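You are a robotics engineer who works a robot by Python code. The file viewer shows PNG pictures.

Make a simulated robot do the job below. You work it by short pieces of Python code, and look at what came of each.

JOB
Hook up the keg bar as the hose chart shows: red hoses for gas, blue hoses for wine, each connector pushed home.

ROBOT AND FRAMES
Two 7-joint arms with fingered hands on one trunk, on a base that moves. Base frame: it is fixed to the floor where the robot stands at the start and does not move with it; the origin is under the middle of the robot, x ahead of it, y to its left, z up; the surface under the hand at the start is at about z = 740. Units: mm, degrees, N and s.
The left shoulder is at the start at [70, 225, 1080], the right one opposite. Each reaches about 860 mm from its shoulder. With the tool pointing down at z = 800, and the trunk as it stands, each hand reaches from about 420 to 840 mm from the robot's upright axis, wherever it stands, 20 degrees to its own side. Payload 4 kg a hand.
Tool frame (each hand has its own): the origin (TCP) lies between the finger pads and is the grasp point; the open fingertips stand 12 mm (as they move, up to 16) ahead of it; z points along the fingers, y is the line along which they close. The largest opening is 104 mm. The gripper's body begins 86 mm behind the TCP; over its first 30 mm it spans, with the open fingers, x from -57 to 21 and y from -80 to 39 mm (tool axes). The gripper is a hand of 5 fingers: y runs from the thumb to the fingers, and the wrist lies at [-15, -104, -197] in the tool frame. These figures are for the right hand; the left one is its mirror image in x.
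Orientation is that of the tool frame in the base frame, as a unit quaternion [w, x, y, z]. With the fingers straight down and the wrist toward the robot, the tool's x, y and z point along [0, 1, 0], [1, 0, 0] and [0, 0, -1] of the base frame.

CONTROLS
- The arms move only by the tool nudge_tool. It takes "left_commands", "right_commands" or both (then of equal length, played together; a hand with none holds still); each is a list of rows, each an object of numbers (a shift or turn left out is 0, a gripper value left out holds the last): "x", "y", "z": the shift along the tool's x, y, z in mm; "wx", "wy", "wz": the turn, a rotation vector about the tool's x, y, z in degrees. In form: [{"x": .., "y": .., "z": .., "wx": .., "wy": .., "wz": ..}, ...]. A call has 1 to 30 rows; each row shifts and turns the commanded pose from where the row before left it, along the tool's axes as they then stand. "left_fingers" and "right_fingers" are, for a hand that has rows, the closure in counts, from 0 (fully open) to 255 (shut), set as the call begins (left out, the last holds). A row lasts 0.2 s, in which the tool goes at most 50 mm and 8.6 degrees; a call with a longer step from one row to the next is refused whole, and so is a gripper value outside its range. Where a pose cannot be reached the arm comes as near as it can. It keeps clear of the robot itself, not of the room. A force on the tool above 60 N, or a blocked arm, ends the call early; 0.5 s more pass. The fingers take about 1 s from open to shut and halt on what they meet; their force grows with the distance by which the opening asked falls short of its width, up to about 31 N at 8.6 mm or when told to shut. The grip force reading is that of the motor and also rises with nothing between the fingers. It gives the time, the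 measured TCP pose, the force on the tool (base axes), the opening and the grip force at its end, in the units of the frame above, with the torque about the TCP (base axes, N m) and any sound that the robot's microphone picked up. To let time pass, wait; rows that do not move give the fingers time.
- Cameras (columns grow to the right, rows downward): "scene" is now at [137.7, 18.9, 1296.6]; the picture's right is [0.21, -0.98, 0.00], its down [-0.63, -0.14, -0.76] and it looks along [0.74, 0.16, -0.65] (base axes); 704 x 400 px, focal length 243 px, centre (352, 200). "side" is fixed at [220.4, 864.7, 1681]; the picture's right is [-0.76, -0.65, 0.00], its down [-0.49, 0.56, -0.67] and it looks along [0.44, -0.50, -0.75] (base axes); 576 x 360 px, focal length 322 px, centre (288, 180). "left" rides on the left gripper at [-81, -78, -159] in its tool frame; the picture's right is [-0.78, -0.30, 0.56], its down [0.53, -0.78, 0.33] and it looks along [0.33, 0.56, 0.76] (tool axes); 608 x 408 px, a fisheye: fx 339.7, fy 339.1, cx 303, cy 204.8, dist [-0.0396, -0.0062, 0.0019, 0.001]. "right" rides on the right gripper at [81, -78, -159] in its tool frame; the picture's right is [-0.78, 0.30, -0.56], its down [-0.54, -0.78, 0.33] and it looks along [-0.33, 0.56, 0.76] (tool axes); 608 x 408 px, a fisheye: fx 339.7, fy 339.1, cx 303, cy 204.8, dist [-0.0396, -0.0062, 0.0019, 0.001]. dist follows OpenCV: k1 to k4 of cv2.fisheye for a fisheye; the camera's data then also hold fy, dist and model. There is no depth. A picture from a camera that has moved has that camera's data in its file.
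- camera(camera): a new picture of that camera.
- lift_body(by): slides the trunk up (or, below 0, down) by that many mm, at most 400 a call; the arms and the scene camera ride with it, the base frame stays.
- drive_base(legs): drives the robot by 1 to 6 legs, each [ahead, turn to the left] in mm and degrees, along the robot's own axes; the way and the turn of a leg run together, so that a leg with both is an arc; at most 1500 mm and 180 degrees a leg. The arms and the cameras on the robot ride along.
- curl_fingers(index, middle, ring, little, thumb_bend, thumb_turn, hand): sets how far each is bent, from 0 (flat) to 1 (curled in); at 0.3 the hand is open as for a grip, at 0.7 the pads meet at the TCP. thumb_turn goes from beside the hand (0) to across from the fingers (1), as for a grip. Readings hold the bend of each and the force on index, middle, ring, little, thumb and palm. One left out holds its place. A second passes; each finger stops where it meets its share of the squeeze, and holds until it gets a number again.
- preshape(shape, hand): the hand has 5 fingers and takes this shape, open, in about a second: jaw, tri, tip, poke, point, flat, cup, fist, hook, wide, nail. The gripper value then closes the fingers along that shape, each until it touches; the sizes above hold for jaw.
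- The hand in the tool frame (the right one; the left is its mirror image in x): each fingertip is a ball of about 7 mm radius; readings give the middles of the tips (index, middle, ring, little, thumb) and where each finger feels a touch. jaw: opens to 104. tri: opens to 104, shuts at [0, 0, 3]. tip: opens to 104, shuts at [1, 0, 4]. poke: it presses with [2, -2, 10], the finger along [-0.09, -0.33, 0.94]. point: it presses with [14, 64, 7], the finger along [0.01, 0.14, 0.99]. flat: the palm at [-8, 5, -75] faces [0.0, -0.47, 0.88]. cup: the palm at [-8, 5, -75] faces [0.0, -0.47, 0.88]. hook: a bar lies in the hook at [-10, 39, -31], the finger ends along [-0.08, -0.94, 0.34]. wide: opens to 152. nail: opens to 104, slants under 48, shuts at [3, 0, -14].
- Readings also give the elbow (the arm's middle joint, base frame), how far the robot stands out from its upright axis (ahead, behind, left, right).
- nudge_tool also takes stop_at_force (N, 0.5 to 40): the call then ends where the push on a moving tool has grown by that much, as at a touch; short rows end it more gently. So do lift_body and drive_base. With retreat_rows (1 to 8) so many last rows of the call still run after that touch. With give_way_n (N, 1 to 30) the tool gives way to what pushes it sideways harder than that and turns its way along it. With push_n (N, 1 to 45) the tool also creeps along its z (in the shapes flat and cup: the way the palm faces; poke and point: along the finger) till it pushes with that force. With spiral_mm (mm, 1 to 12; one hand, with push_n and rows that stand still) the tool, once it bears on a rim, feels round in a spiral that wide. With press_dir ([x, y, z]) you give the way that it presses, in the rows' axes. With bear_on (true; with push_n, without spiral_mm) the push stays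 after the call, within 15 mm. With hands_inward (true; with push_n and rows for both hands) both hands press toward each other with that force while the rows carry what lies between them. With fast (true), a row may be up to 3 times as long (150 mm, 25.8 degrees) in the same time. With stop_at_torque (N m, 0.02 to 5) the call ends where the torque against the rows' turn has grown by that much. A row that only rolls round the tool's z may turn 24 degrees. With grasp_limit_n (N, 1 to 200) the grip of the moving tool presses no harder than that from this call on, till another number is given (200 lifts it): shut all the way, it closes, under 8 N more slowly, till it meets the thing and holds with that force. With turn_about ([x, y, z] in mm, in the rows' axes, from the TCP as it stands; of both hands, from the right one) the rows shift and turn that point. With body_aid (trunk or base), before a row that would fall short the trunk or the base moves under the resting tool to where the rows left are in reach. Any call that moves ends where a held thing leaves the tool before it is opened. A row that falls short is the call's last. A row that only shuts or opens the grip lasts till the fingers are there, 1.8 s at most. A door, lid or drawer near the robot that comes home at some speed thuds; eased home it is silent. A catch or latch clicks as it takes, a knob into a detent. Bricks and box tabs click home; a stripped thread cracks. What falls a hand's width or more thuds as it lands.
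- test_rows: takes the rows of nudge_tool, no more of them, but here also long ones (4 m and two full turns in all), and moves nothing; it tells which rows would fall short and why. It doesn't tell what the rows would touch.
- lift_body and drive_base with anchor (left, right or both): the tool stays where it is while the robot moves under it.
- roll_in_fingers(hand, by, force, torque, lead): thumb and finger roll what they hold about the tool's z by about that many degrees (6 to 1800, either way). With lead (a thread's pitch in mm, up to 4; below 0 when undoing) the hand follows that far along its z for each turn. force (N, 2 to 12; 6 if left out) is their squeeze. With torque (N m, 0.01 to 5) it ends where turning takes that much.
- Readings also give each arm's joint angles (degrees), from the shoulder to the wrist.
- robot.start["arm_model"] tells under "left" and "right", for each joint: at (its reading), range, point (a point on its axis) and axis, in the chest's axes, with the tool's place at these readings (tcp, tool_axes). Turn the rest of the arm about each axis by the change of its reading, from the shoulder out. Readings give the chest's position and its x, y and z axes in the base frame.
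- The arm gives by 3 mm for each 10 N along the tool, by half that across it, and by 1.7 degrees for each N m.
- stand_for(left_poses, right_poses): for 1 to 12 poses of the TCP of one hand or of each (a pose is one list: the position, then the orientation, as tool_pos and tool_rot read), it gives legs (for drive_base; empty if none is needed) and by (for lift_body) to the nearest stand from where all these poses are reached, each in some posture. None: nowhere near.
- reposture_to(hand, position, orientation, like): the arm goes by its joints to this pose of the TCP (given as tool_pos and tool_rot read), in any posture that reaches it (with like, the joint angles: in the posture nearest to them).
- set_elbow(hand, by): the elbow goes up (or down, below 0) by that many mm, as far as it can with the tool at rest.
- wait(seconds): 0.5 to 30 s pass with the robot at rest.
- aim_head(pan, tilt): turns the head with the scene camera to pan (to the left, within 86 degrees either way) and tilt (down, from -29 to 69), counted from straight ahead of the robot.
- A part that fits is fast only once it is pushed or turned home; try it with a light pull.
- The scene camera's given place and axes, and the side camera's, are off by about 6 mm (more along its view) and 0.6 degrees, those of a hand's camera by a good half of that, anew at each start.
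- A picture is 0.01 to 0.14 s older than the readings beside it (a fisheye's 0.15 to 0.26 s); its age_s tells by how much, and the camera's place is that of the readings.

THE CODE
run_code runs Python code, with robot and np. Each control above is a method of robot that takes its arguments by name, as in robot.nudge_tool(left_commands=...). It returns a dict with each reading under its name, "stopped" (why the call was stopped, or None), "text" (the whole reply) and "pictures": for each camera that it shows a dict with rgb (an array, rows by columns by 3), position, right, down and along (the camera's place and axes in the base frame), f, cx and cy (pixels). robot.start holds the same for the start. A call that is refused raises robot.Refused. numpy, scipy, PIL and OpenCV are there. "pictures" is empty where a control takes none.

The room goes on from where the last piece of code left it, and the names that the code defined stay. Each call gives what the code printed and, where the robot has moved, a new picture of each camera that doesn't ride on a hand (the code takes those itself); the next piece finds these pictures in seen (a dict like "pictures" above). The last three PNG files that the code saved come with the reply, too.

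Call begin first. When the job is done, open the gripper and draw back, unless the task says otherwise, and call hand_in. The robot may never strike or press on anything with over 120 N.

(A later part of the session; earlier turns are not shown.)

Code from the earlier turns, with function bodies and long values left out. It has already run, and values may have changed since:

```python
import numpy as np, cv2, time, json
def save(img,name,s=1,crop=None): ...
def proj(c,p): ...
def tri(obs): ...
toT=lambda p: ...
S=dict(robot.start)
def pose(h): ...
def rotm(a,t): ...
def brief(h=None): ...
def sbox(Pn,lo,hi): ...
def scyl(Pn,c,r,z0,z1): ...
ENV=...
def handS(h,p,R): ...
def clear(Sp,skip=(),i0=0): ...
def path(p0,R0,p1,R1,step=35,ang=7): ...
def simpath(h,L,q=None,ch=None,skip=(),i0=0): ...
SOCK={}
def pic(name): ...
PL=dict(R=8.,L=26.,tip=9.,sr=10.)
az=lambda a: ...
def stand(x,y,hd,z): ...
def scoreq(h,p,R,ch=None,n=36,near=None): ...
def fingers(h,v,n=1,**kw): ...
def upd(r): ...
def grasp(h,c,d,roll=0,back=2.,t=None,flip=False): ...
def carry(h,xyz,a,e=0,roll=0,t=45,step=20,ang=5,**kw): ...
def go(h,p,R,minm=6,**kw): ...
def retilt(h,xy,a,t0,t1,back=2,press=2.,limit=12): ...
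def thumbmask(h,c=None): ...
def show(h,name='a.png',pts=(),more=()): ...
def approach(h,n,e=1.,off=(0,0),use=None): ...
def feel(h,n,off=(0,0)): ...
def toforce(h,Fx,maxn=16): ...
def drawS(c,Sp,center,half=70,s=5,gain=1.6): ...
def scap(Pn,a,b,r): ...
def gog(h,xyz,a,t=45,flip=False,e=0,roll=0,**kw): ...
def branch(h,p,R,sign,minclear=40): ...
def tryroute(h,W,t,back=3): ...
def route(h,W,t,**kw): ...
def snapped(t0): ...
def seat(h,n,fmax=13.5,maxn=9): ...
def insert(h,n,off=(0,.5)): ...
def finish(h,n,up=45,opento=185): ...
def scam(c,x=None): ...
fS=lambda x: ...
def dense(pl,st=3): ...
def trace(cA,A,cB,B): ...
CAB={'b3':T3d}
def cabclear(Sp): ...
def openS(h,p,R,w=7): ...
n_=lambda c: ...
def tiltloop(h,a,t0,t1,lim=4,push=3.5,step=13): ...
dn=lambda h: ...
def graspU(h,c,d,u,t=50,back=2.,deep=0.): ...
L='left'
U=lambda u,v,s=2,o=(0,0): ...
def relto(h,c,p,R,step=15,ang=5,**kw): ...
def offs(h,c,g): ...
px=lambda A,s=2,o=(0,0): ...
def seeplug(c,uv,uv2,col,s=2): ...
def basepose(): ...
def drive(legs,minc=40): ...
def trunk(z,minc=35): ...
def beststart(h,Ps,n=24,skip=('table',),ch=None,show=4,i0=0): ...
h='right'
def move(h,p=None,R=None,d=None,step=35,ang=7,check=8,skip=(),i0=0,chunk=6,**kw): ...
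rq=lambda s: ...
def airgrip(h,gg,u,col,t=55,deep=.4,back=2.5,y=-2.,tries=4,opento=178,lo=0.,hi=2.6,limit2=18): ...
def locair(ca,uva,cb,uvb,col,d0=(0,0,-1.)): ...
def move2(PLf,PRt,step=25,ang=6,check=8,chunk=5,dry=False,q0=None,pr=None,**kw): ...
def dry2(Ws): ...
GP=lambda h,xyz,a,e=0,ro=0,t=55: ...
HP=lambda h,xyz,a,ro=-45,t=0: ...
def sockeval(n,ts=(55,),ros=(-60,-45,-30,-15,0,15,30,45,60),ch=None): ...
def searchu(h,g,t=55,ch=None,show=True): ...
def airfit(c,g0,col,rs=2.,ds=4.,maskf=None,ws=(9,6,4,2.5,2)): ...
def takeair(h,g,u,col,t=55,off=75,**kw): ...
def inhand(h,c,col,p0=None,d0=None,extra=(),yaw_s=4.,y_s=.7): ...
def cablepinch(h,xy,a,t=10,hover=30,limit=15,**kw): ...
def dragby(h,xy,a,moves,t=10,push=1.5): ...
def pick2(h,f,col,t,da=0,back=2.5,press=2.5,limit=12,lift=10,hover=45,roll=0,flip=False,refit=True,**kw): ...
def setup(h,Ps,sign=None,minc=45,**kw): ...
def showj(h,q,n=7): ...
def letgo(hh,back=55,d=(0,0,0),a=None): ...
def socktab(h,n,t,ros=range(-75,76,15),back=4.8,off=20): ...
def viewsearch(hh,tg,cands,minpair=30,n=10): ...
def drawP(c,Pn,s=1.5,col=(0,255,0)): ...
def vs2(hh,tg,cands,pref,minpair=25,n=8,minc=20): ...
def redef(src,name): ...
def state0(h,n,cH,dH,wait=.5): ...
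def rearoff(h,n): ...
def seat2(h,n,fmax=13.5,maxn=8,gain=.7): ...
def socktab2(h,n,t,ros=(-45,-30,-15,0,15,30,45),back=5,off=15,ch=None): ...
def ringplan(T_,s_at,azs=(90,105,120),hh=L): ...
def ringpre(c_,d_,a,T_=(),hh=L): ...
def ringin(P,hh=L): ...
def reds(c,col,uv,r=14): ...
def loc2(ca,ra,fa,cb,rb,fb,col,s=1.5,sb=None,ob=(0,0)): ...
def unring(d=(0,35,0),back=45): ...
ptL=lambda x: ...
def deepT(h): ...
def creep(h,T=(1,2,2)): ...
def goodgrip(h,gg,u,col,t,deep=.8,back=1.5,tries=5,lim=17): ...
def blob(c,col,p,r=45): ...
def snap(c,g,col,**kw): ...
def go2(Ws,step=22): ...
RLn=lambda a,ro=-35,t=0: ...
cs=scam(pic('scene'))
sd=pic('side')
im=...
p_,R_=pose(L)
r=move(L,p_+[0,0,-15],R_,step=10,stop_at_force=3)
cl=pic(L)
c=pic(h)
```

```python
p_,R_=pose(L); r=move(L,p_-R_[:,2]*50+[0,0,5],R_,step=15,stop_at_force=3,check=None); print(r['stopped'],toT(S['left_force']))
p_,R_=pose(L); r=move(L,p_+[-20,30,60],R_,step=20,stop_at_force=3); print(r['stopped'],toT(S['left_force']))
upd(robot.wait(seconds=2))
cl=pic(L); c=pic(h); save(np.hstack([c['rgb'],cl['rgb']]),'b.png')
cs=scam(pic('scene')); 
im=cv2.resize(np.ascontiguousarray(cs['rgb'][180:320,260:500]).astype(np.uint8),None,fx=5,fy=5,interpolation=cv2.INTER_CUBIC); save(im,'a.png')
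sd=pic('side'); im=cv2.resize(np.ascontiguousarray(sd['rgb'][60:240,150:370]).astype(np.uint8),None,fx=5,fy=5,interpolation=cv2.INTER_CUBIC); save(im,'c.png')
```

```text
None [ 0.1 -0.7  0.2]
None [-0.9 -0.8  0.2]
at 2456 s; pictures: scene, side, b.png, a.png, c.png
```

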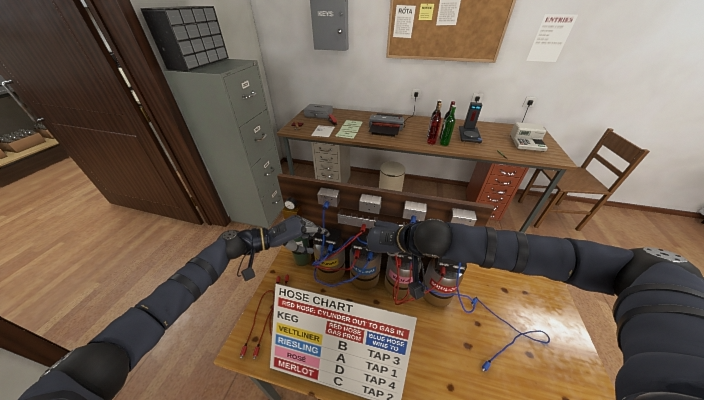

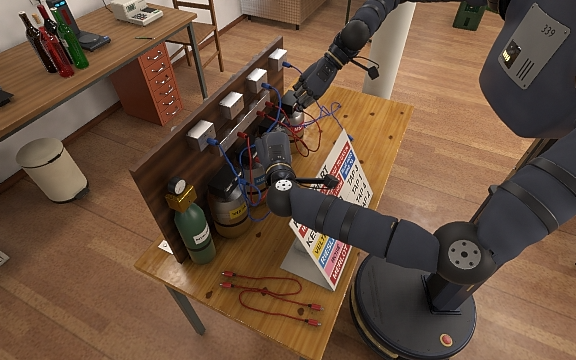

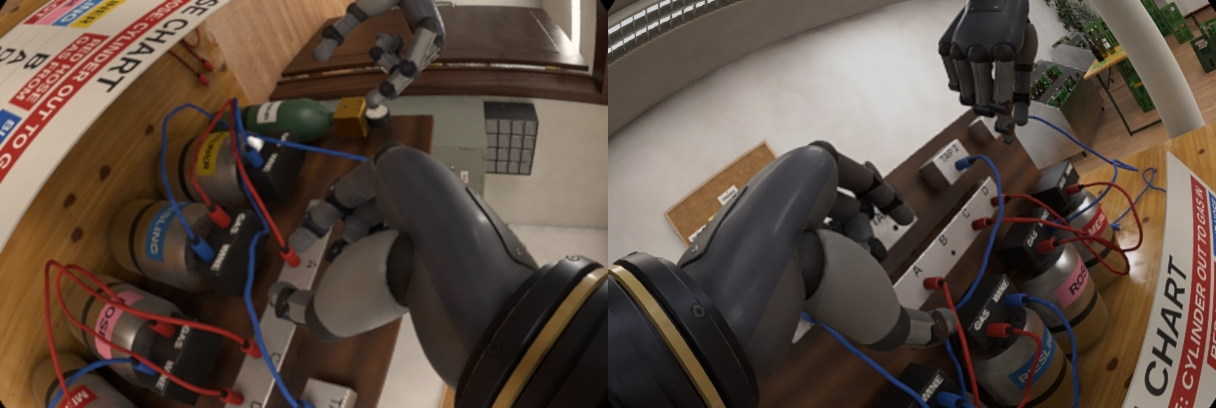

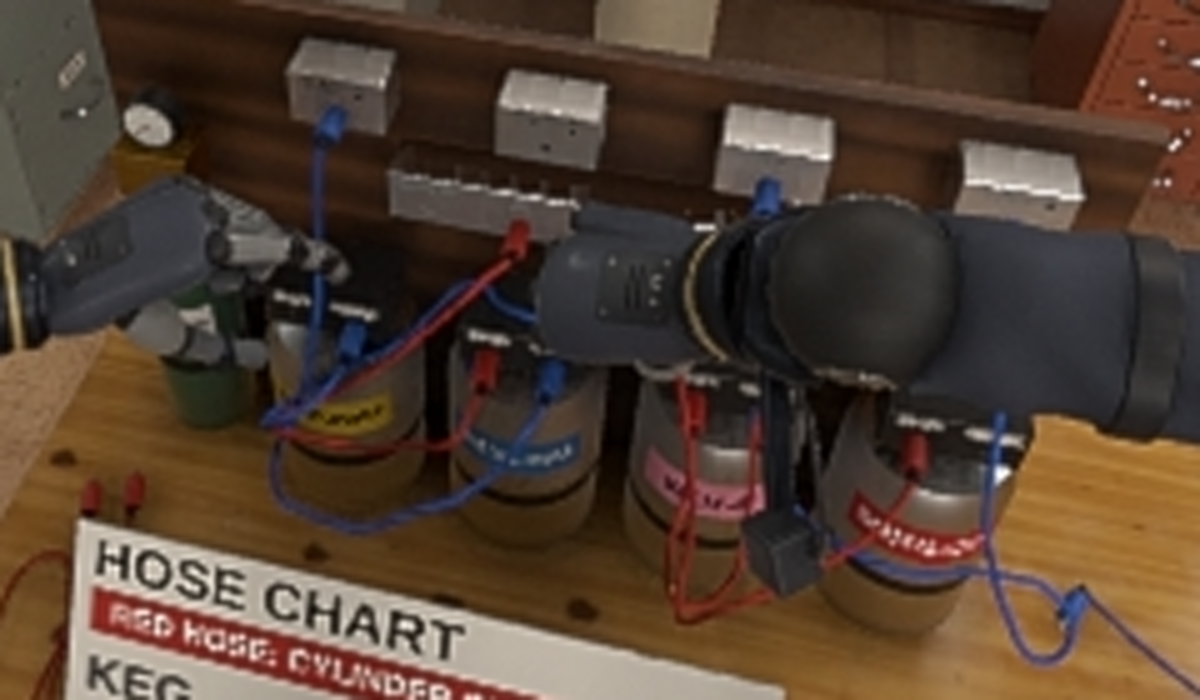

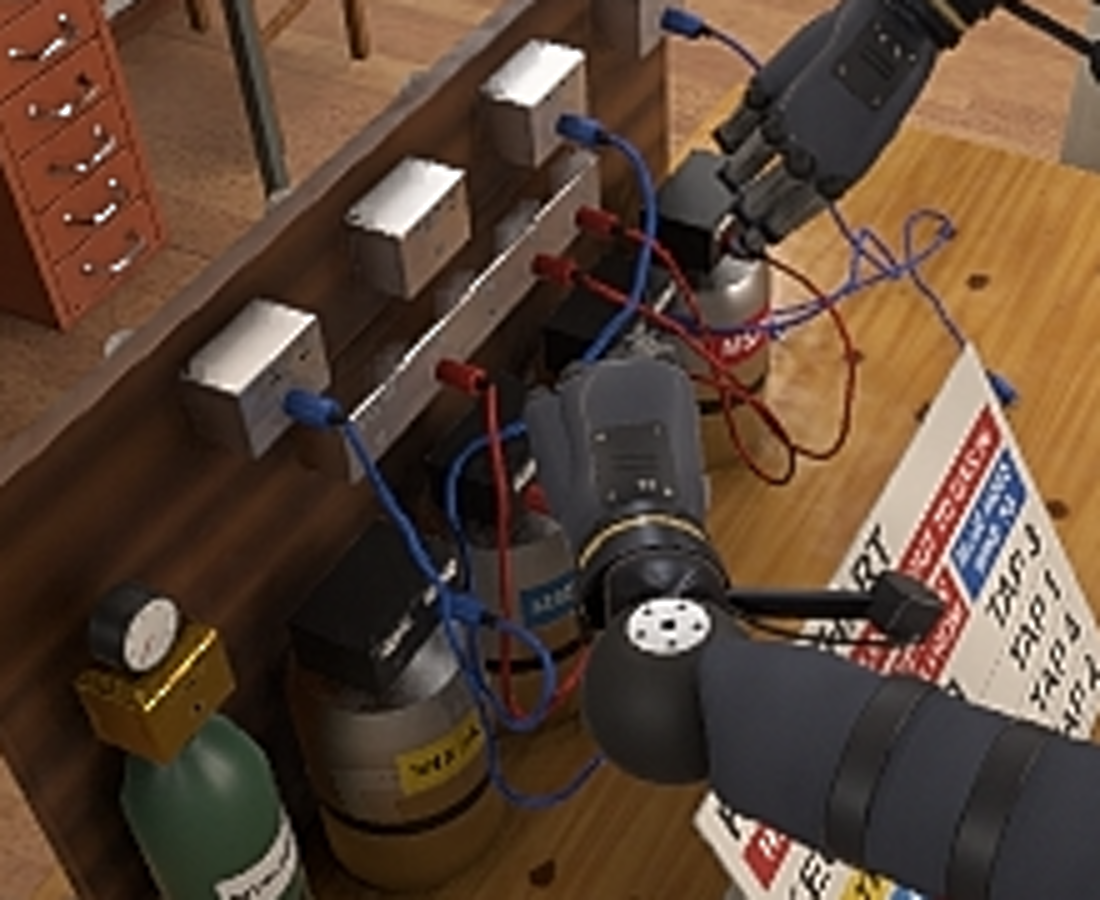

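```python
B=[(260+(x+.5)/5-.5,180+(y+.5)/5-.5) for x,y in [(325,145),(318,200),(318,280),(316,330),(305,380),(290,420),(275,460),(280,500),(320,525),(380,525),(440,503),(490,470),(525,435),(545,400)]]
A=[(385,160),(372,158),(330,152),(290,144),(250,135),(220,120),(190,104),(170,115),(163,150),(168,190),(182,220),(196,240)]
T=trace(c,A,cs,B); print(T[::4].round()); CAB['b2']=T
save(np.hstack([drawP(c,T),drawP(sd,T)[:540] if False else cv2.resize(drawP(sd,T),(979,612))]),'a.png')
print({k:SOCK[k].round(1).tolist() for k in SOCK})
print(ENV)
```

```text
[[ 855.  270. 1134.]
 [ 853.  273. 1114.]
 [ 854.  277. 1092.]
 [ 851.  279. 1071.]
 [ 846.  279. 1050.]
 [ 837.  277. 1031.]
 [ 831.  277. 1010.]
 [ 825.  278.  989.]
 [ 818.  280.  964.]
 [ 809.  284.  940.]
 [ 799.  291.  916.]
 [ 789.  299.  890.]
 [ 773.  302.  869.]
 [ 752.  290.  861.]
 [ 741.  259.  863.]
 [ 715.  189.  936.]
 [ 730.  180.  924.]
 [ 739.  162.  932.]
 [ 752.  151.  932.]
 [ 763.  136.  940.]
 [ 774.  126.  949.]
 [ 785.  116.  958.]
 [ 800.  109.  965.]]
{'T1': [906.1, 280.5, 1117.4], 'T2': [905.5, 130.5, 1117.7], 'T3': [904.8, -19.5, 1118.0], 'IN': [905.7, 215.3, 1037.8], 'A': [905.4, 145.4, 1038.0], 'B': [905.2, 85.4, 1038.1], 'C': [905.0, 25.5, 1038.1], 'D': [904.8, -34.4, 1038.2], 'W2': [845.3, 106.5, 961.2], 'G3': [844.9, 4.6, 961.3], 'G2': [845.6, 154.5, 961.1], 'G1': [846.0, 304.5, 961.1], 'W1': [845.8, 256.3, 961.0], 'W3': [844.6, -43.3, 961.3], 'G4': [844.5, -145.2, 961.3], 'T4': [904.3, -169.4, 1118.2], 'W4': [844.3, -193.2, 961.3], 'OUT': [881.1, 425.1, 1033.8]}
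{'table': <function <lambda> at 0x7f32343265c0>, 'chart': <function <lambda> at 0x7f3234326660>, 'foot': <function <lambda> at 0x7f3234326700>, 'board': <function <lambda> at 0x7f32343267a0>, 'taps': <function <lambda> at 0x7f323301c720>, 'mani': <function <lambda> at 0x7f3234326840>, 'kegs': <function <lambda> at 0x7f323301eac0>, 'heads': <function <lambda> at 0x7f32343268e0>, 'cyl': <function <lambda> at 0x7f3234326980>, 'pillar': <function <lambda> at 0x7f3234326b60>, 'plugs': <function <lambda> at 0x7f3232e6c680>}
at 2456 s; pictures: a.png
```

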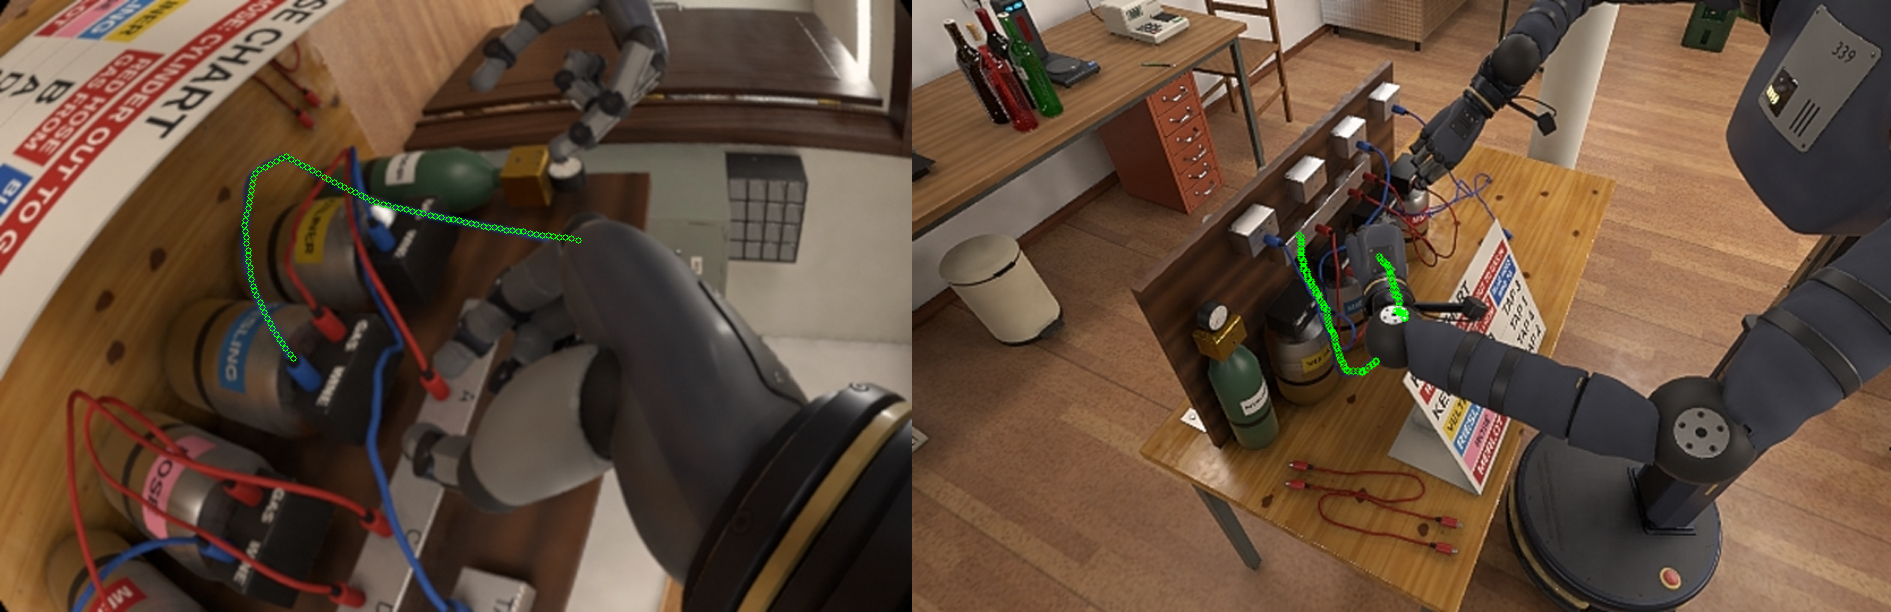

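```python
brief(L); brief(h); print(basepose())
tg=np.array([660,460,745.])
cands=[((x,y,z,a,ro,t),HP(L,(x,y,z),a,ro,t)) for x in (560,620,680,740) for y in (420,480,540) for z in (950,1030,1100) for a in (-20,10,35,60) for ro in (-35,-15,10) for t in (0,20)]
res=viewsearch(L,tg,cands)
```

```text
left p [ 719.5  245.3 1130.9] F [ 0.2 -0.7  0. ] gap 61.8 ff [0.1, 0.0, 0.0, 0.0, 0.0, 0.0] q [47, 25, -56, 64, 136, -49, -92] el [ 304.  444. 1246.]
right p [ 733.1   59.5 1141.9] F [ 0.2 -0.4  0.3] gap 22.3 ff [0.0, 0.0, 0.0, 0.0, 0.0, 0.0] q [60, 56, -79, 119, 36, -49, -2] el [ 596. -343. 1351.]
(np.float64(170.8456439192243), np.float64(1.173010582054751), 24.427578304362534, np.float64(1448.2))
307 (680, 480, 950, 60, -35, 20) (array([531., 375.]), 82, 372, array([ 0.5,  0.1, -0.8])) 25
308 (680, 540, 950, 60, -35, 20) (array([576., 314.]), 142, 427, array([ 0.5, -0.1, -0.8])) 17
315 (740, 480, 950, 60, -15, 20) (array([560., 339.]), 54, 335, array([ 0.2,  0.1, -1. ])) 30
333 (680, 540, 950, 60, -15, 20) (array([543., 247.]), 131, 411, array([ 0.4, -0.1, -0.9])) 30
335 (680, 480, 950, 60, -15, 20) (array([511., 305.]), 75, 360, array([ 0.4,  0.1, -0.9])) 30
338 (680, 480, 950, 35, -15, 20) (array([507., 294.]), 75, 363, array([ 0.4, -0.1, -0.9])) 26
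342 (620, 480, 950, 60, -35, 20) (array([494., 340.]), 78, 379, array([ 0.7,  0.1, -0.8])) 23
343 (620, 540, 950, 60, -35, 20) (array([532., 288.]), 138, 433, array([ 0.6, -0.1, -0.8])) 21
346 (740, 480, 950, 60, 10, 20) (array([522., 253.]), 46, 288, array([ 0.1,  0.2, -1. ])) 22
347 (620, 480, 950, 35, -35, 20) (array([479., 353.]), 77, 380, array([ 0.6, -0.2, -0.8])) 18
at 2456 s; pictures: none, as the robot has not moved
```

```python
p_,R_=pose(h); move(h,(680,-20,1230),R_)
move(L,*HP(L,(690,440,1120),45,-20,15))
move(L,*HP(L,(640,500,960),50,-5,20)); upd(robot.wait(seconds=.7))
cl=pic(L); save(drawP(cl,[(803,442,747),(789,484,747),(517,428,747),(509,471,747)],s=2),'a.png')
```

```text
at 2462 s; pictures: scene, side, a.png
```

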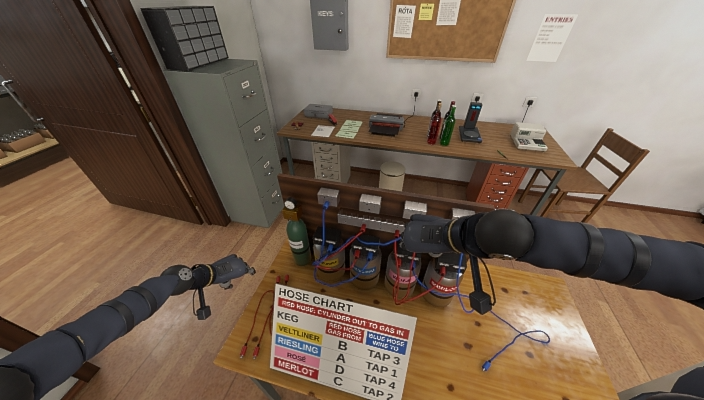

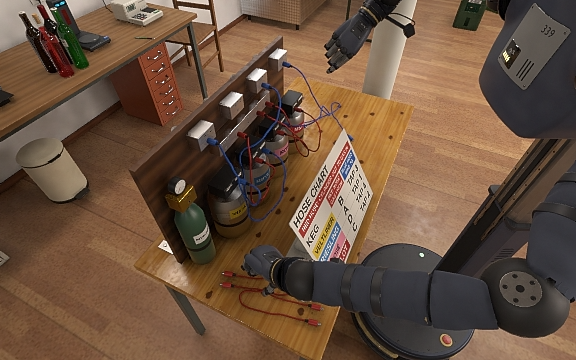

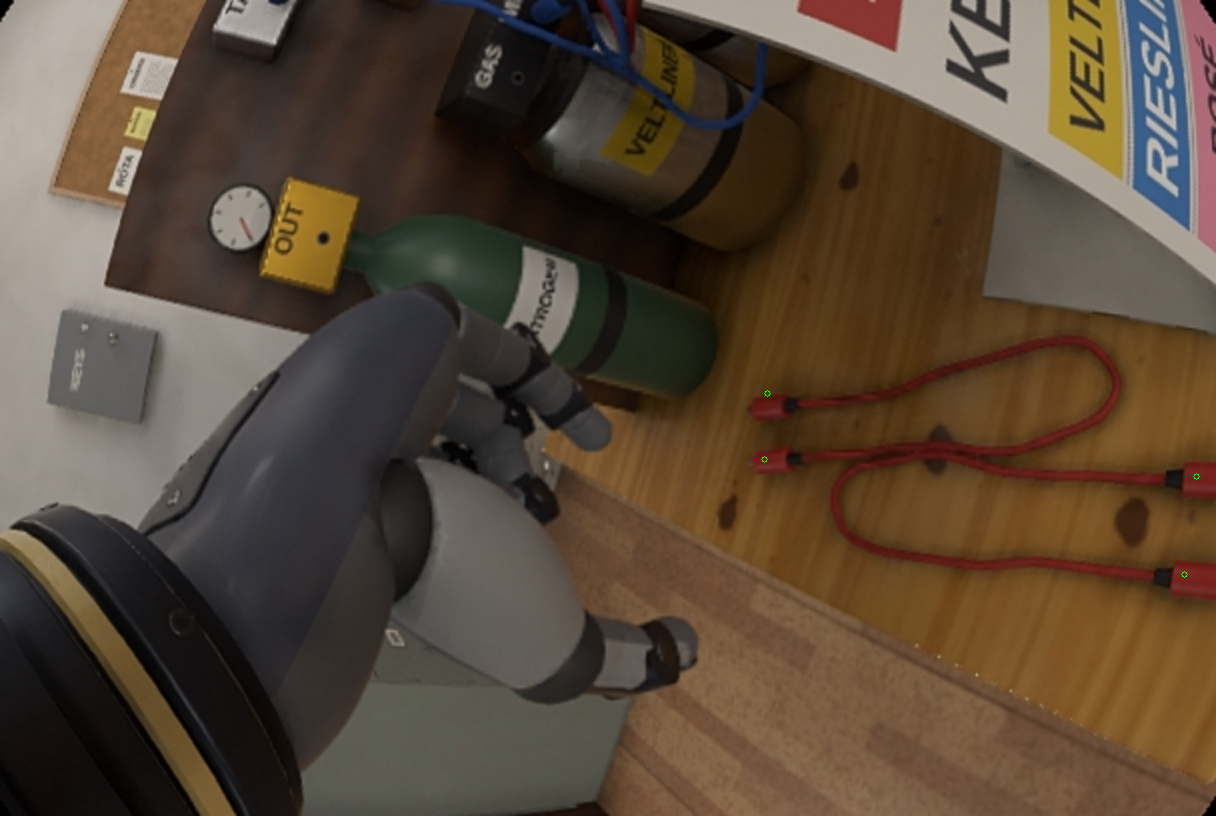

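```python
cO1=cl
f4a=seeplug(cl,(768,408),(750,410),'r'); f4b=seeplug(cl,(770,460),(752,462),'r')
move(L,*HP(L,(590,470,1000),40,5,20)); upd(robot.wait(seconds=.7)); cO2=pic(L)
save(drawP(cO2,[SOCK['OUT'],SOCK['G1']],s=2),'a.png')
move(L,*HP(L,(740,520,1080),30,-10,25)); upd(robot.wait(seconds=.7)); cO3=pic(L)
save(drawP(cO3,[SOCK['OUT'],SOCK['G1']],s=2),'b.png')
```

```text
[794.  449.5 747.9] -163.9 0.17 28
[778.8 482.5 747.9] -160.1 0.2 28
at 2466 s; pictures: scene, side, a.png, b.png
```

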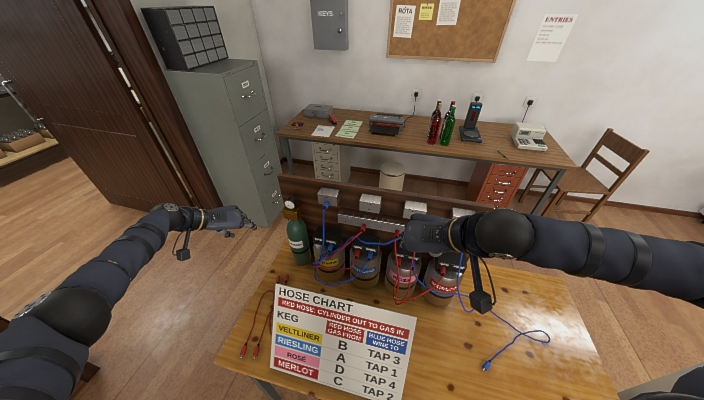

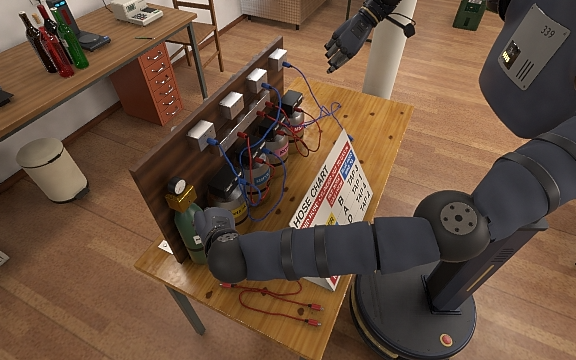

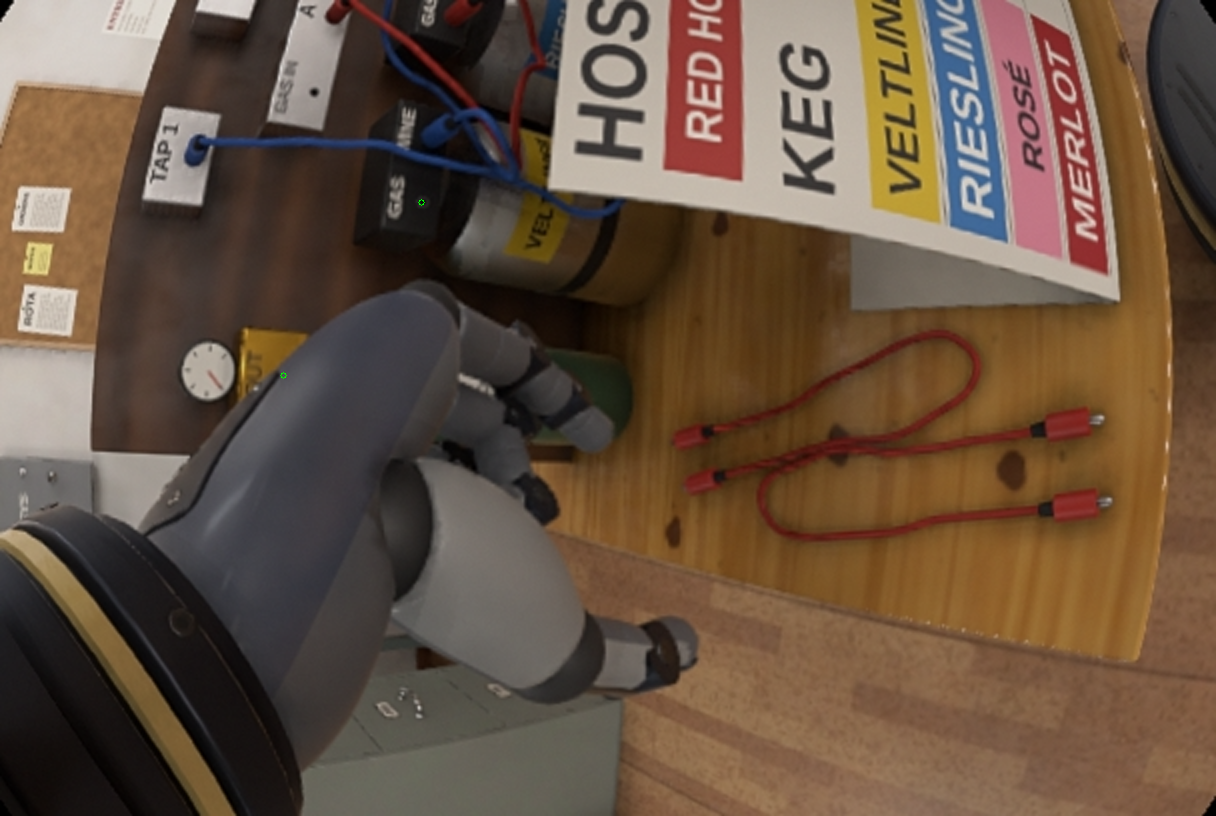

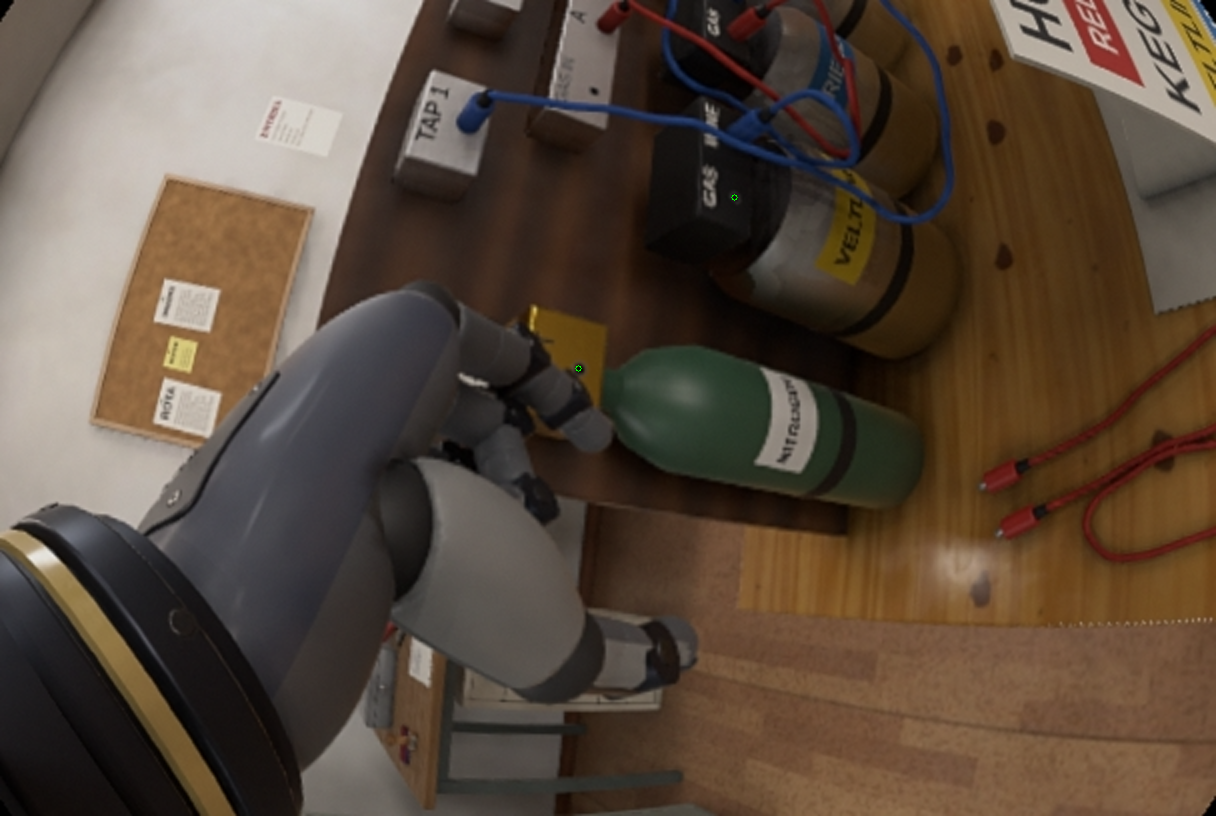

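```python
f4a=seeplug(cO3,(1002,477),(1024,466),'r'); f4b=seeplug(cO3,(1018,521),(1040,511),'r')
f5a=seeplug(cO2,(1068,425),(1038,430),'r'); f5b=seeplug(cO2,(1076,506),(1046,510),'r')
tg=SOCK['OUT']
cands=[((x,y,z,a,ro,t),HP(L,(x,y,z),a,ro,t)) for x in (700,760,800) for y in (380,450,520,600) for z in (1100,1160,1220) for a in (0,30,60,85) for ro in (-35,-10,10) for t in (0,25)]
res=viewsearch(L,tg,cands,n=14)
```

```text
[791.9 449.8 747.9] 16.1 0.15 31
[777.2 482.9 747.9] 19.7 0.11 32
[511.2 427.5 747.9] -168.7 0.23 41
[502.8 470.7 747.9] -168.6 0.24 40
249 (800, 520, 1100, 85, -35, 25) (array([476., 150.]), 35, 359, array([ 0.9,  0.1, -0.5])) 16
251 (800, 600, 1100, 85, -35, 25) (array([546.,  65.]), 107, 436, array([ 0.9, -0.2, -0.4])) 31
271 (760, 520, 1100, 85, 10, 25) (array([350.,  47.]), 35, 340, array([ 0.7,  0.1, -0.7])) 36
282 (760, 520, 1100, 85, -10, 25) (array([404.,  80.]), 44, 345, array([ 0.8,  0.1, -0.6])) 38
285 (760, 520, 1100, 85, -35, 25) (array([463., 131.]), 63, 360, array([ 0.9,  0.1, -0.4])) 16
285 (800, 520, 1100, 85, -10, 0) (array([416., 152.]), 36, 402, array([ 0.7, -0.1, -0.7])) 23
286 (760, 600, 1100, 85, -35, 25) (array([524.,  55.]), 121, 438, array([ 0.9, -0.2, -0.4])) 33
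286 (800, 520, 1100, 60, -35, 25) (array([432., 173.]), 32, 429, array([ 0.9, -0.1, -0.4])) 30
287 (800, 520, 1100, 85, -35, 0) (array([447., 201.]), 45, 411, array([ 0.8, -0.1, -0.5])) 28
293 (800, 520, 1160, 85, -10, 25) (array([474., 132.]), 56, 342, array([ 0.6,  0.1, -0.8])) 37
293 (800, 520, 1160, 85, 10, 25) (array([426.,  89.]), 46, 346, array([ 0.5,  0.1, -0.8])) 27
294 (800, 600, 1160, 85, -10, 25) (array([531.,  57.]), 119, 422, array([ 0.6, -0.1, -0.8])) 33
299 (760, 450, 1100, 85, -10, 25) (array([359., 146.]), 34, 277, array([ 0.8,  0.4, -0.5])) 41
306 (760, 520, 1100, 60, 10, 25) (array([300.,  92.]), 40, 381, array([ 0.8, -0. , -0.6])) 35
at 2466 s; pictures: none, as the robot has not moved
```

```python
move(L,*HP(L,(790,590,1120),80,-30,25)); upd(robot.wait(seconds=.7)); cO4=pic(L)
move(L,*HP(L,(760,450,1130),85,-10,25)); upd(robot.wait(seconds=.7)); cO5=pic(L)
def cropat(c,P,half=50,s=6):
    u=np.array(proj(c,P)).round().astype(int); x0=int(np.clip(u[0]-half,0,608-2*half)); y0=int(np.clip(u[1]-half,0,408-2*half))
    im=cv2.resize(np.ascontiguousarray(c['rgb'][y0:y0+2*half,x0:x0+2*half]).astype(np.uint8),None,fx=s,fy=s,interpolation=cv2.INTER_CUBIC); print(x0,y0); return im
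save(np.hstack([cropat(c,SOCK['OUT']+[0,0,15]) for c in (cO1,cO4,cO5)]),'a.png')
```

```text
>> 2471.1 ['left hand out of reach, approached as far as the arm can: row 3 (row 3: joint 3, 5 at its end (1 is at the shoulder); short by 22.0 mm and 4.0 degrees)']
left p [ 777.6  527.  1121.3] F [-1.  -0.6 -0.5] gap 61.8 ff [0.0, 0.1, 0.0, 0.1, 0.0, 0.0] q [97, 23, -146, 67, 165, 20, -57] el [ 372.  471. 1461.]
Traceback (most recent call last):
  File "code371", line 2, in <module>
    move(L,*HP(L,(760,450,1130),85,-10,25)); upd(robot.wait(seconds=.7)); cO5=pic(L)
    ~~~~^^^^^^^^^^^^^^^^^^^^^^^^^^^^^^^^^^^
  File "code167", line 13, in move
    if 'out of reach' in r['text'] and np.linalg.norm(pose(h)[0]-Lp[min(i+chunk,len(Lp))-1][0])>8: brief(h); raise Exception('out of reach')
                                                                                                             ^^^^^^^^^^^^^^^^^^^^^^^^^^^^^^^
Exception: out of reach
at 2471 s; pictures: scene, side
```

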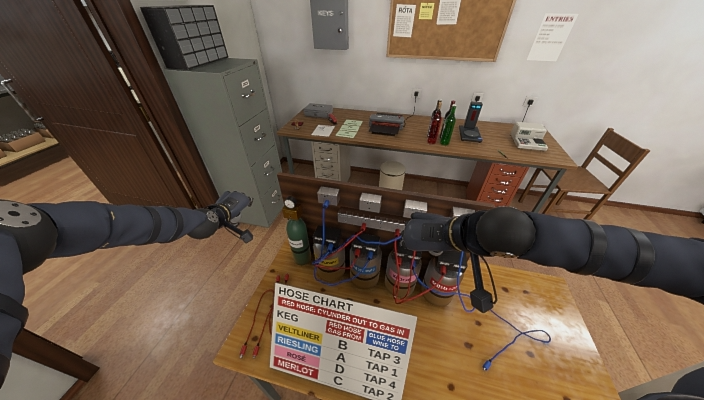

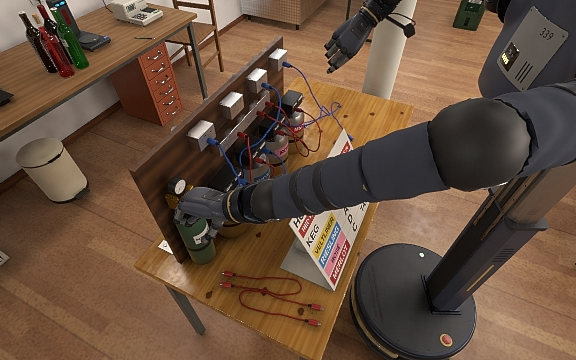

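```python
upd(robot.wait(seconds=.7)); cO5=pic(L)
def cropat(c,P,half=50,s=6):
    u=np.array(proj(c,P)).round().astype(int); x0=int(np.clip(u[0]-half,0,608-2*half)); y0=int(np.clip(u[1]-half,0,408-2*half))
    im=cv2.resize(np.ascontiguousarray(c['rgb'][y0:y0+2*half,x0:x0+2*half]).astype(np.uint8),None,fx=s,fy=s,interpolation=cv2.INTER_CUBIC); print(x0,y0,c['position'].round()); return im
save(np.hstack([cropat(c,SOCK['OUT']+[0,0,15]) for c in (cO1,cO4,cO5)]),'a.png')
```

```text
99 66 [ 487.  459. 1077.]
453 18 [ 641.  473. 1173.]
386 61 [ 641.  404. 1194.]
at 2472 s; pictures: scene, side, a.png
```

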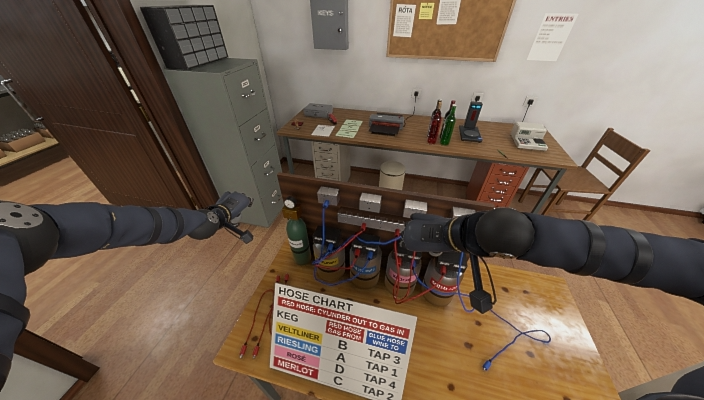

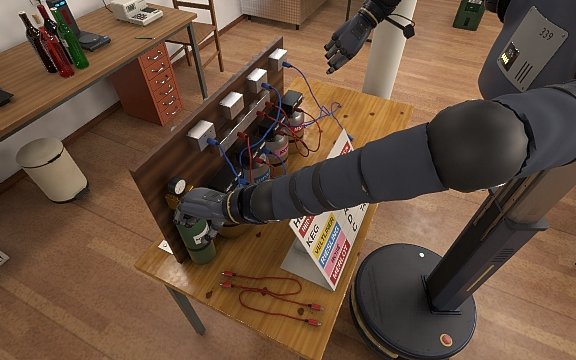

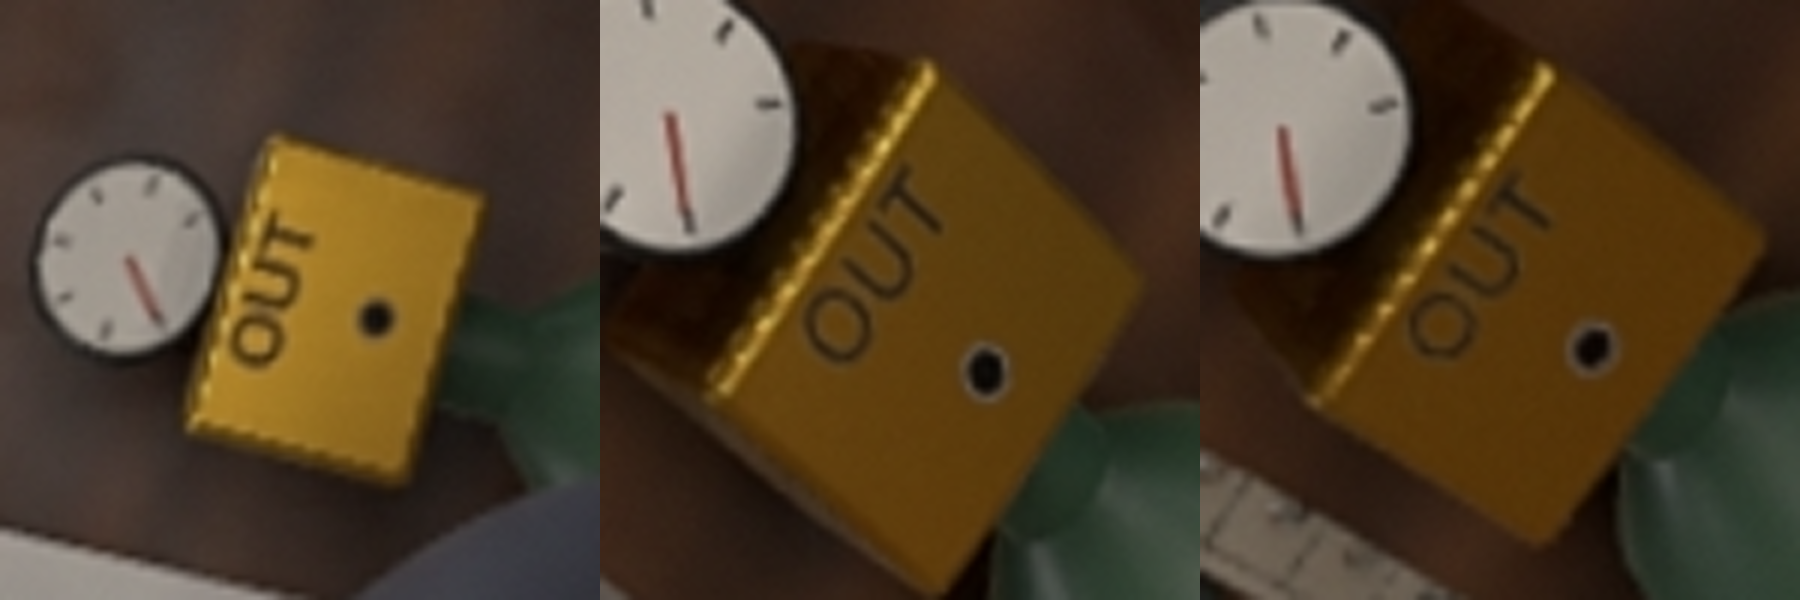

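```python
org=[(99,66),(453,18),(386,61)]; cams=[cO1,cO4,cO5]
pts={'TR':[(275,132),(930,60),(1548,62)],'BR':[(488,198),(1146,280),(1768,238)],'BL':[(402,490),(935,600),(1538,550)],'TL':[(184,430),(712,398),(1310,405)],'sock':[(376,318),(986,372),(1593,347)],'gauge':[(130,258),(671,115),(1283,128)]}
for k,v in pts.items():
    obs=[(cams[i],org[i][0]+(v[i][0]-600*i+.5)/6-.5,org[i][1]+(v[i][1]+.5)/6-.5) for i in range(3)]
    p,e=tri(obs); print(k,p.round(1),np.round(e,2))
```

```text
TR [ 881.   395.2 1064.4] [0.7 0.4 0.9]
BR [ 881.7  395.3 1019.1] [1. 0. 1.]
BL [ 882.6  453.8 1018.6] [1.5 0.5 1. ]
TL [ 880.8  453.2 1064.3] [1.4 0.5 1. ]
sock [ 880.3  424.  1033.5] [1.  0.1 1. ]
gauge [ 893.4  424.  1084.8] [1.  0.1 0.9]
at 2472 s; pictures: none, as the robot has not moved
```

```python
ENV['cyl']=lambda Pn:np.minimum.reduce([scyl(Pn,(903,424),45,740,990),scyl(Pn,(903,424),22,980,1020),sbox(Pn,(881,394,1017),(930,455,1066)),sbox(Pn,(891,402,1064),(920,446,1107))])
SOCK['OUT']=np.array([880.8,424.6,1033.7])
def pickscore(hh,f,rev,t,st):
    P=grasp(hh,f[0],f[1]*(-1 if rev else 1),0,t=t,back=0); ch=stand(*st); s,q=scoreq(hh,*P,ch=ch,n=14)
    return round(s),clear(handS(hh,*P),skip=('table',))[:2],None if q is None else q.round().astype(int).tolist()
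for st in [(171,1,50,1300),(171,1,70,1300),(170,200,20,1300),(170,200,40,1300),(170,200,60,1300),(170,400,20,1300),(170,400,0,1300)]:
    print(st,'R5b',pickscore(h,f5b,1,45,st),'R5b t20',pickscore(h,f5b,1,20,st)[0],'R4b',[pickscore(h,f4b,0,t,st)[:2] for t in (0,25)])
for st in [(171,1,24,1300),(171,1,24,1250),(170,200,15,1300),(170,200,0,1300)]:
    print(st,'L: R5b',pickscore(L,f5b,1,45,st),'R4b',[pickscore(L,f4b,0,t,st) for t in (0,25,45)])
```

```text
(171, 1, 50, 1300) R5b (21, (52.4, 'chart'), [38, -2, -86, 54, -22, -49, 35]) R5b t20 28 R4b [(-99, (-9.2, 'cyl')), (-99, (49.4, 'kegs'))]
(171, 1, 70, 1300) R5b (27, (52.4, 'chart'), [51, 20, -109, 75, -8, -67, 60]) R5b t20 32 R4b [(-99, (-9.2, 'cyl')), (9, (49.4, 'kegs'))]
(170, 200, 20, 1300) R5b (27, (52.4, 'chart'), [24, 5, -88, 77, -30, -43, 15]) R5b t20 29 R4b [(-99, (-9.2, 'cyl')), (-99, (49.4, 'kegs'))]
(170, 200, 40, 1300) R5b (26, (52.4, 'chart'), [21, 20, -83, 89, -35, -54, 26]) R5b t20 28 R4b [(-99, (-9.2, 'cyl')), (11, (49.4, 'kegs'))]
(170, 200, 60, 1300) R5b (14, (52.4, 'chart'), [54, 23, -133, 99, -16, -84, 75]) R5b t20 31 R4b [(9, (-9.2, 'cyl')), (21, (49.4, 'kegs'))]
(170, 400, 20, 1300) R5b (22, (52.4, 'chart'), [36, 33, -115, 103, -44, -53, 43]) R5b t20 38 R4b [(-99, (-9.2, 'cyl')), (7, (49.4, 'kegs'))]
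(170, 400, 0, 1300) R5b (33, (52.4, 'chart'), [39, 21, -114, 95, -35, -37, 29]) R5b t20 45 R4b [(-99, (-9.2, 'cyl')), (-99, (49.4, 'kegs'))]
(171, 1, 24, 1300) L: R5b (45, (57.2, 'chart'), [43, 55, -98, 69, 6, 31, -15]) R4b [(-99, (37.9, 'cyl'), None), (-99, (54.7, 'cyl'), None), (-99, (72.7, 'cyl'), None)]
(171, 1, 24, 1250) L: R5b (45, (57.2, 'chart'), [24, 60, -62, 81, -37, 31, 19]) R4b [(-99, (37.9, 'cyl'), None), (-99, (54.7, 'cyl'), None), (-99, (72.7, 'cyl'), None)]
(170, 200, 15, 1300) L: R5b (45, (57.2, 'chart'), [23, 55, -86, 98, -80, -11, 64]) R4b [(-99, (37.9, 'cyl'), None), (29, (54.7, 'cyl'), [59, 14, -108, 31, -23, 27, 57]), (44, (72.7, 'cyl'), [47, 21, -85, 47, -24, 8, 24])]
(170, 200, 0, 1300) L: R5b (42, (57.2, 'chart'), [23, 65, -100, 102, -82, -33, 75]) R4b [(-99, (37.9, 'cyl'), None), (45, (54.7, 'cyl'), [44, 40, -77, 57, -65, 21, 82]), (45, (72.7, 'cyl'), [36, 42, -76, 65, 64, 3, -61])]
at 2472 s; pictures: none, as the robot has not moved
```

```python
for y in (200,260,320):
  for hd in (40,55,70):
    for z in (1280,1340):
        st=(170,y,hd,z); print(st,'R4b',[pickscore(h,f4b,0,t,st)[0] for t in (20,30,45)],'R4a',[pickscore(h,f4a,0,t,st)[0] for t in (20,30)],'R5b',[pickscore(h,f5b,1,t,st)[0] for t in (20,35)])
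print([clear(handS(h,*grasp(h,f4b[0],f4b[1],0,t=t,back=0)),skip=('table',)) for t in (15,20,30,45)])
```

```text
(170, 200, 40, 1280) R4b [13, 7, -9] R4a [11, 9] R5b [32, 21]
(170, 200, 40, 1340) R4b [7, 0, -15] R4a [16, 6] R5b [37, 37]
(170, 200, 55, 1280) R4b [22, 15, -1] R4a [8, 18] R5b [24, 24]
(170, 200, 55, 1340) R4b [22, 13, -7] R4a [15, 16] R5b [33, 23]
(170, 200, 70, 1280) R4b [22, 18, 2] R4a [13, 18] R5b [30, 19]
(170, 200, 70, 1340) R4b [27, 18, -2] R4a [15, 22] R5b [39, 28]
(170, 260, 40, 1280) R4b [19, 9, -7] R4a [11, 12] R5b [35, 20]
(170, 260, 40, 1340) R4b [16, 7, -12] R4a [17, 11] R5b [37, 31]
(170, 260, 55, 1280) R4b [23, 15, -1] R4a [9, 17] R5b [29, 21]
(170, 260, 55, 1340) R4b [24, 14, -5] R4a [16, 16] R5b [36, 22]
(170, 260, 70, 1280) R4b [25, 17, 3] R4a [14, 18] R5b [25, 22]
(170, 260, 70, 1340) R4b [27, 20, -1] R4a [16, 23] R5b [37, 26]
(170, 320, 40, 1280) R4b [21, 9, -7] R4a [12, 11] R5b [32, 16]
(170, 320, 40, 1340) R4b [17, 10, -10] R4a [16, 13] R5b [38, 24]
(170, 320, 55, 1280) R4b [26, 14, 0] R4a [12, 15] R5b [26, 23]
(170, 320, 55, 1340) R4b [24, 16, -3] R4a [17, 20] R5b [38, 25]
(170, 320, 70, 1280) R4b [26, 22, 3] R4a [16, 23] R5b [23, 22]
(170, 320, 70, 1340) R4b [27, 20, -1] R4a [18, 21] R5b [27, 33]
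[(31.8, 'kegs', 17), (40.0, 'kegs', 17), (59.9, 'kegs', 17), (37.5, 'foot', 18)]
at 2472 s; pictures: none, as the robot has not moved
```

```python
def rb(x,y,z):
    bx,by,hd,_=basepose(); return np.array([bx,by,0.])+rotm(np.array([0,0,1.]),np.radians(hd))@np.array([x,y,0.])+[0,0,z]
p_,R_=pose(L); move(L,p_+[-70,20,110],R_)
hd=basepose()[2]
PL=graspU(L,rb(520,170,1330),(0,0,-1.),az(hd+105),t=0,back=0,deep=15); print(PL[0])
out=beststart(L,[PL,(PL[0]+az(hd-75)*80+[0,0,-200],PL[1])])
```

```text
>> 2473.3 ['left hand out of reach, approached as far as the arm can: row 2 (row 2: joint 3, 5 at its end (1 is at the shoulder); short by 35.0 mm and 1.0 degrees)']
left p [ 759.7  535.3 1146.6] F [-0.8  0.   0.3] gap 61.8 ff [0.0, 0.0, 0.0, 0.0, 0.1, 0.0] q [102, 28, -147, 73, 164, 21, -57] el [ 349.  488. 1485.]
Traceback (most recent call last):
  File "code376", line 3, in <module>
    p_,R_=pose(L); move(L,p_+[-70,20,110],R_)
                   ~~~~^^^^^^^^^^^^^^^^^^^^^^
  File "code167", line 13, in move
    if 'out of reach' in r['text'] and np.linalg.norm(pose(h)[0]-Lp[min(i+chunk,len(Lp))-1][0])>8: brief(h); raise Exception('out of reach')
                                                                                                             ^^^^^^^^^^^^^^^^^^^^^^^^^^^^^^^
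Exception: out of reach
at 2473 s; pictures: scene, side
```

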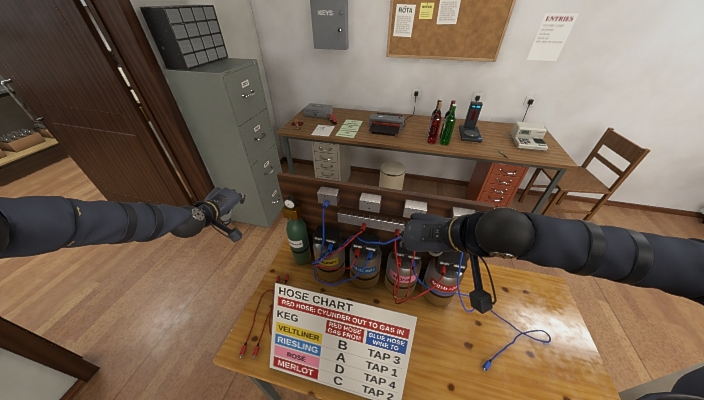

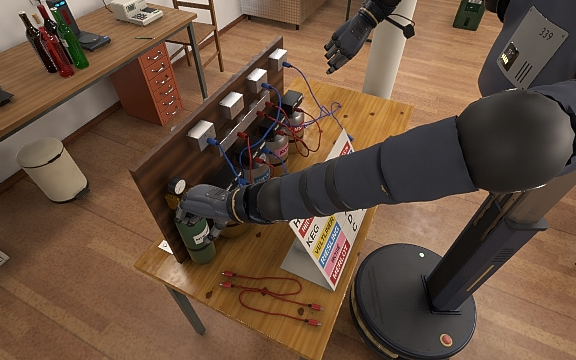

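```python
hd=basepose()[2]
PL=graspU(L,rb(520,190,1330),(0,0,-1.),az(hd+105),t=0,back=0,deep=15); print(PL[0])
out=beststart(L,[PL,(PL[0]+az(hd-75)*80+[0,0,-200],PL[1])],show=8)
```

```text
[ 573.4  381.  1330. ]
32.7 [ 46.  77. -66. 122. 102.  13.  60.] (71.3, 'chart', 7) mg 26 self 200 [ 36.  50. -78.  95.  78.  28.  66.] ((110.8, 'chart', 1), 189, 321)
32.4 [  6.  56. -12. 122.  78. -14.  71.] (71.4, 'chart', 7) mg 26 self 91 [  0.  20. -13.  95. 109. -24.   1.] ((103.0, 'chart', 10), 189, 197)
32.4 [  3.  43.  -2. 122.  79. -27.  63.] (71.4, 'chart', 7) mg 26 self 83 [ -0.  19. -11.  95. 106. -25.   3.] ((96.6, 'plugs', 2), 167, 131)
32.4 [  3.  31.   5. 122.  76. -40.  57.] (71.4, 'chart', 7) mg 26 self 59 [ -1.  13.  -5.  95.  98. -32.   5.] ((89.2, 'plugs', 2), 133, 72)
32.4 [  46.   77.  -66.  122.  -78.  -13. -120.] (71.3, 'chart', 7) mg 26 self 200 [  36.   50.  -78.   95. -102.  -28. -114.] ((98.7, 'chart', 3), 189, 311)
32.2 [ 15.  68. -29. 122.   6.  -2. 149.] (71.3, 'chart', 7) mg 26 self 151 [  8.  36. -34.  95.  -9.  11. 133.] ((107.4, 'chart', 10), 189, 242)
29.8 [  6.  18.  12. 122.  73. -53.  53.] (71.4, 'chart', 7) mg 26 self 21 [ -1.   4.   3.  95.  89. -41.   6.] ((92.0, 'plugs', 6), 87, 20)
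26.4 [ 100.   75. -126.  122.  101.   26.   68.] (71.3, 'chart', 7) mg 18 self 208 [  71.   44. -129.   95.  101.   54.   66.] ((141.2, 'cyl', 2), 189, 349)
at 2473 s; pictures: none, as the robot has not moved
```

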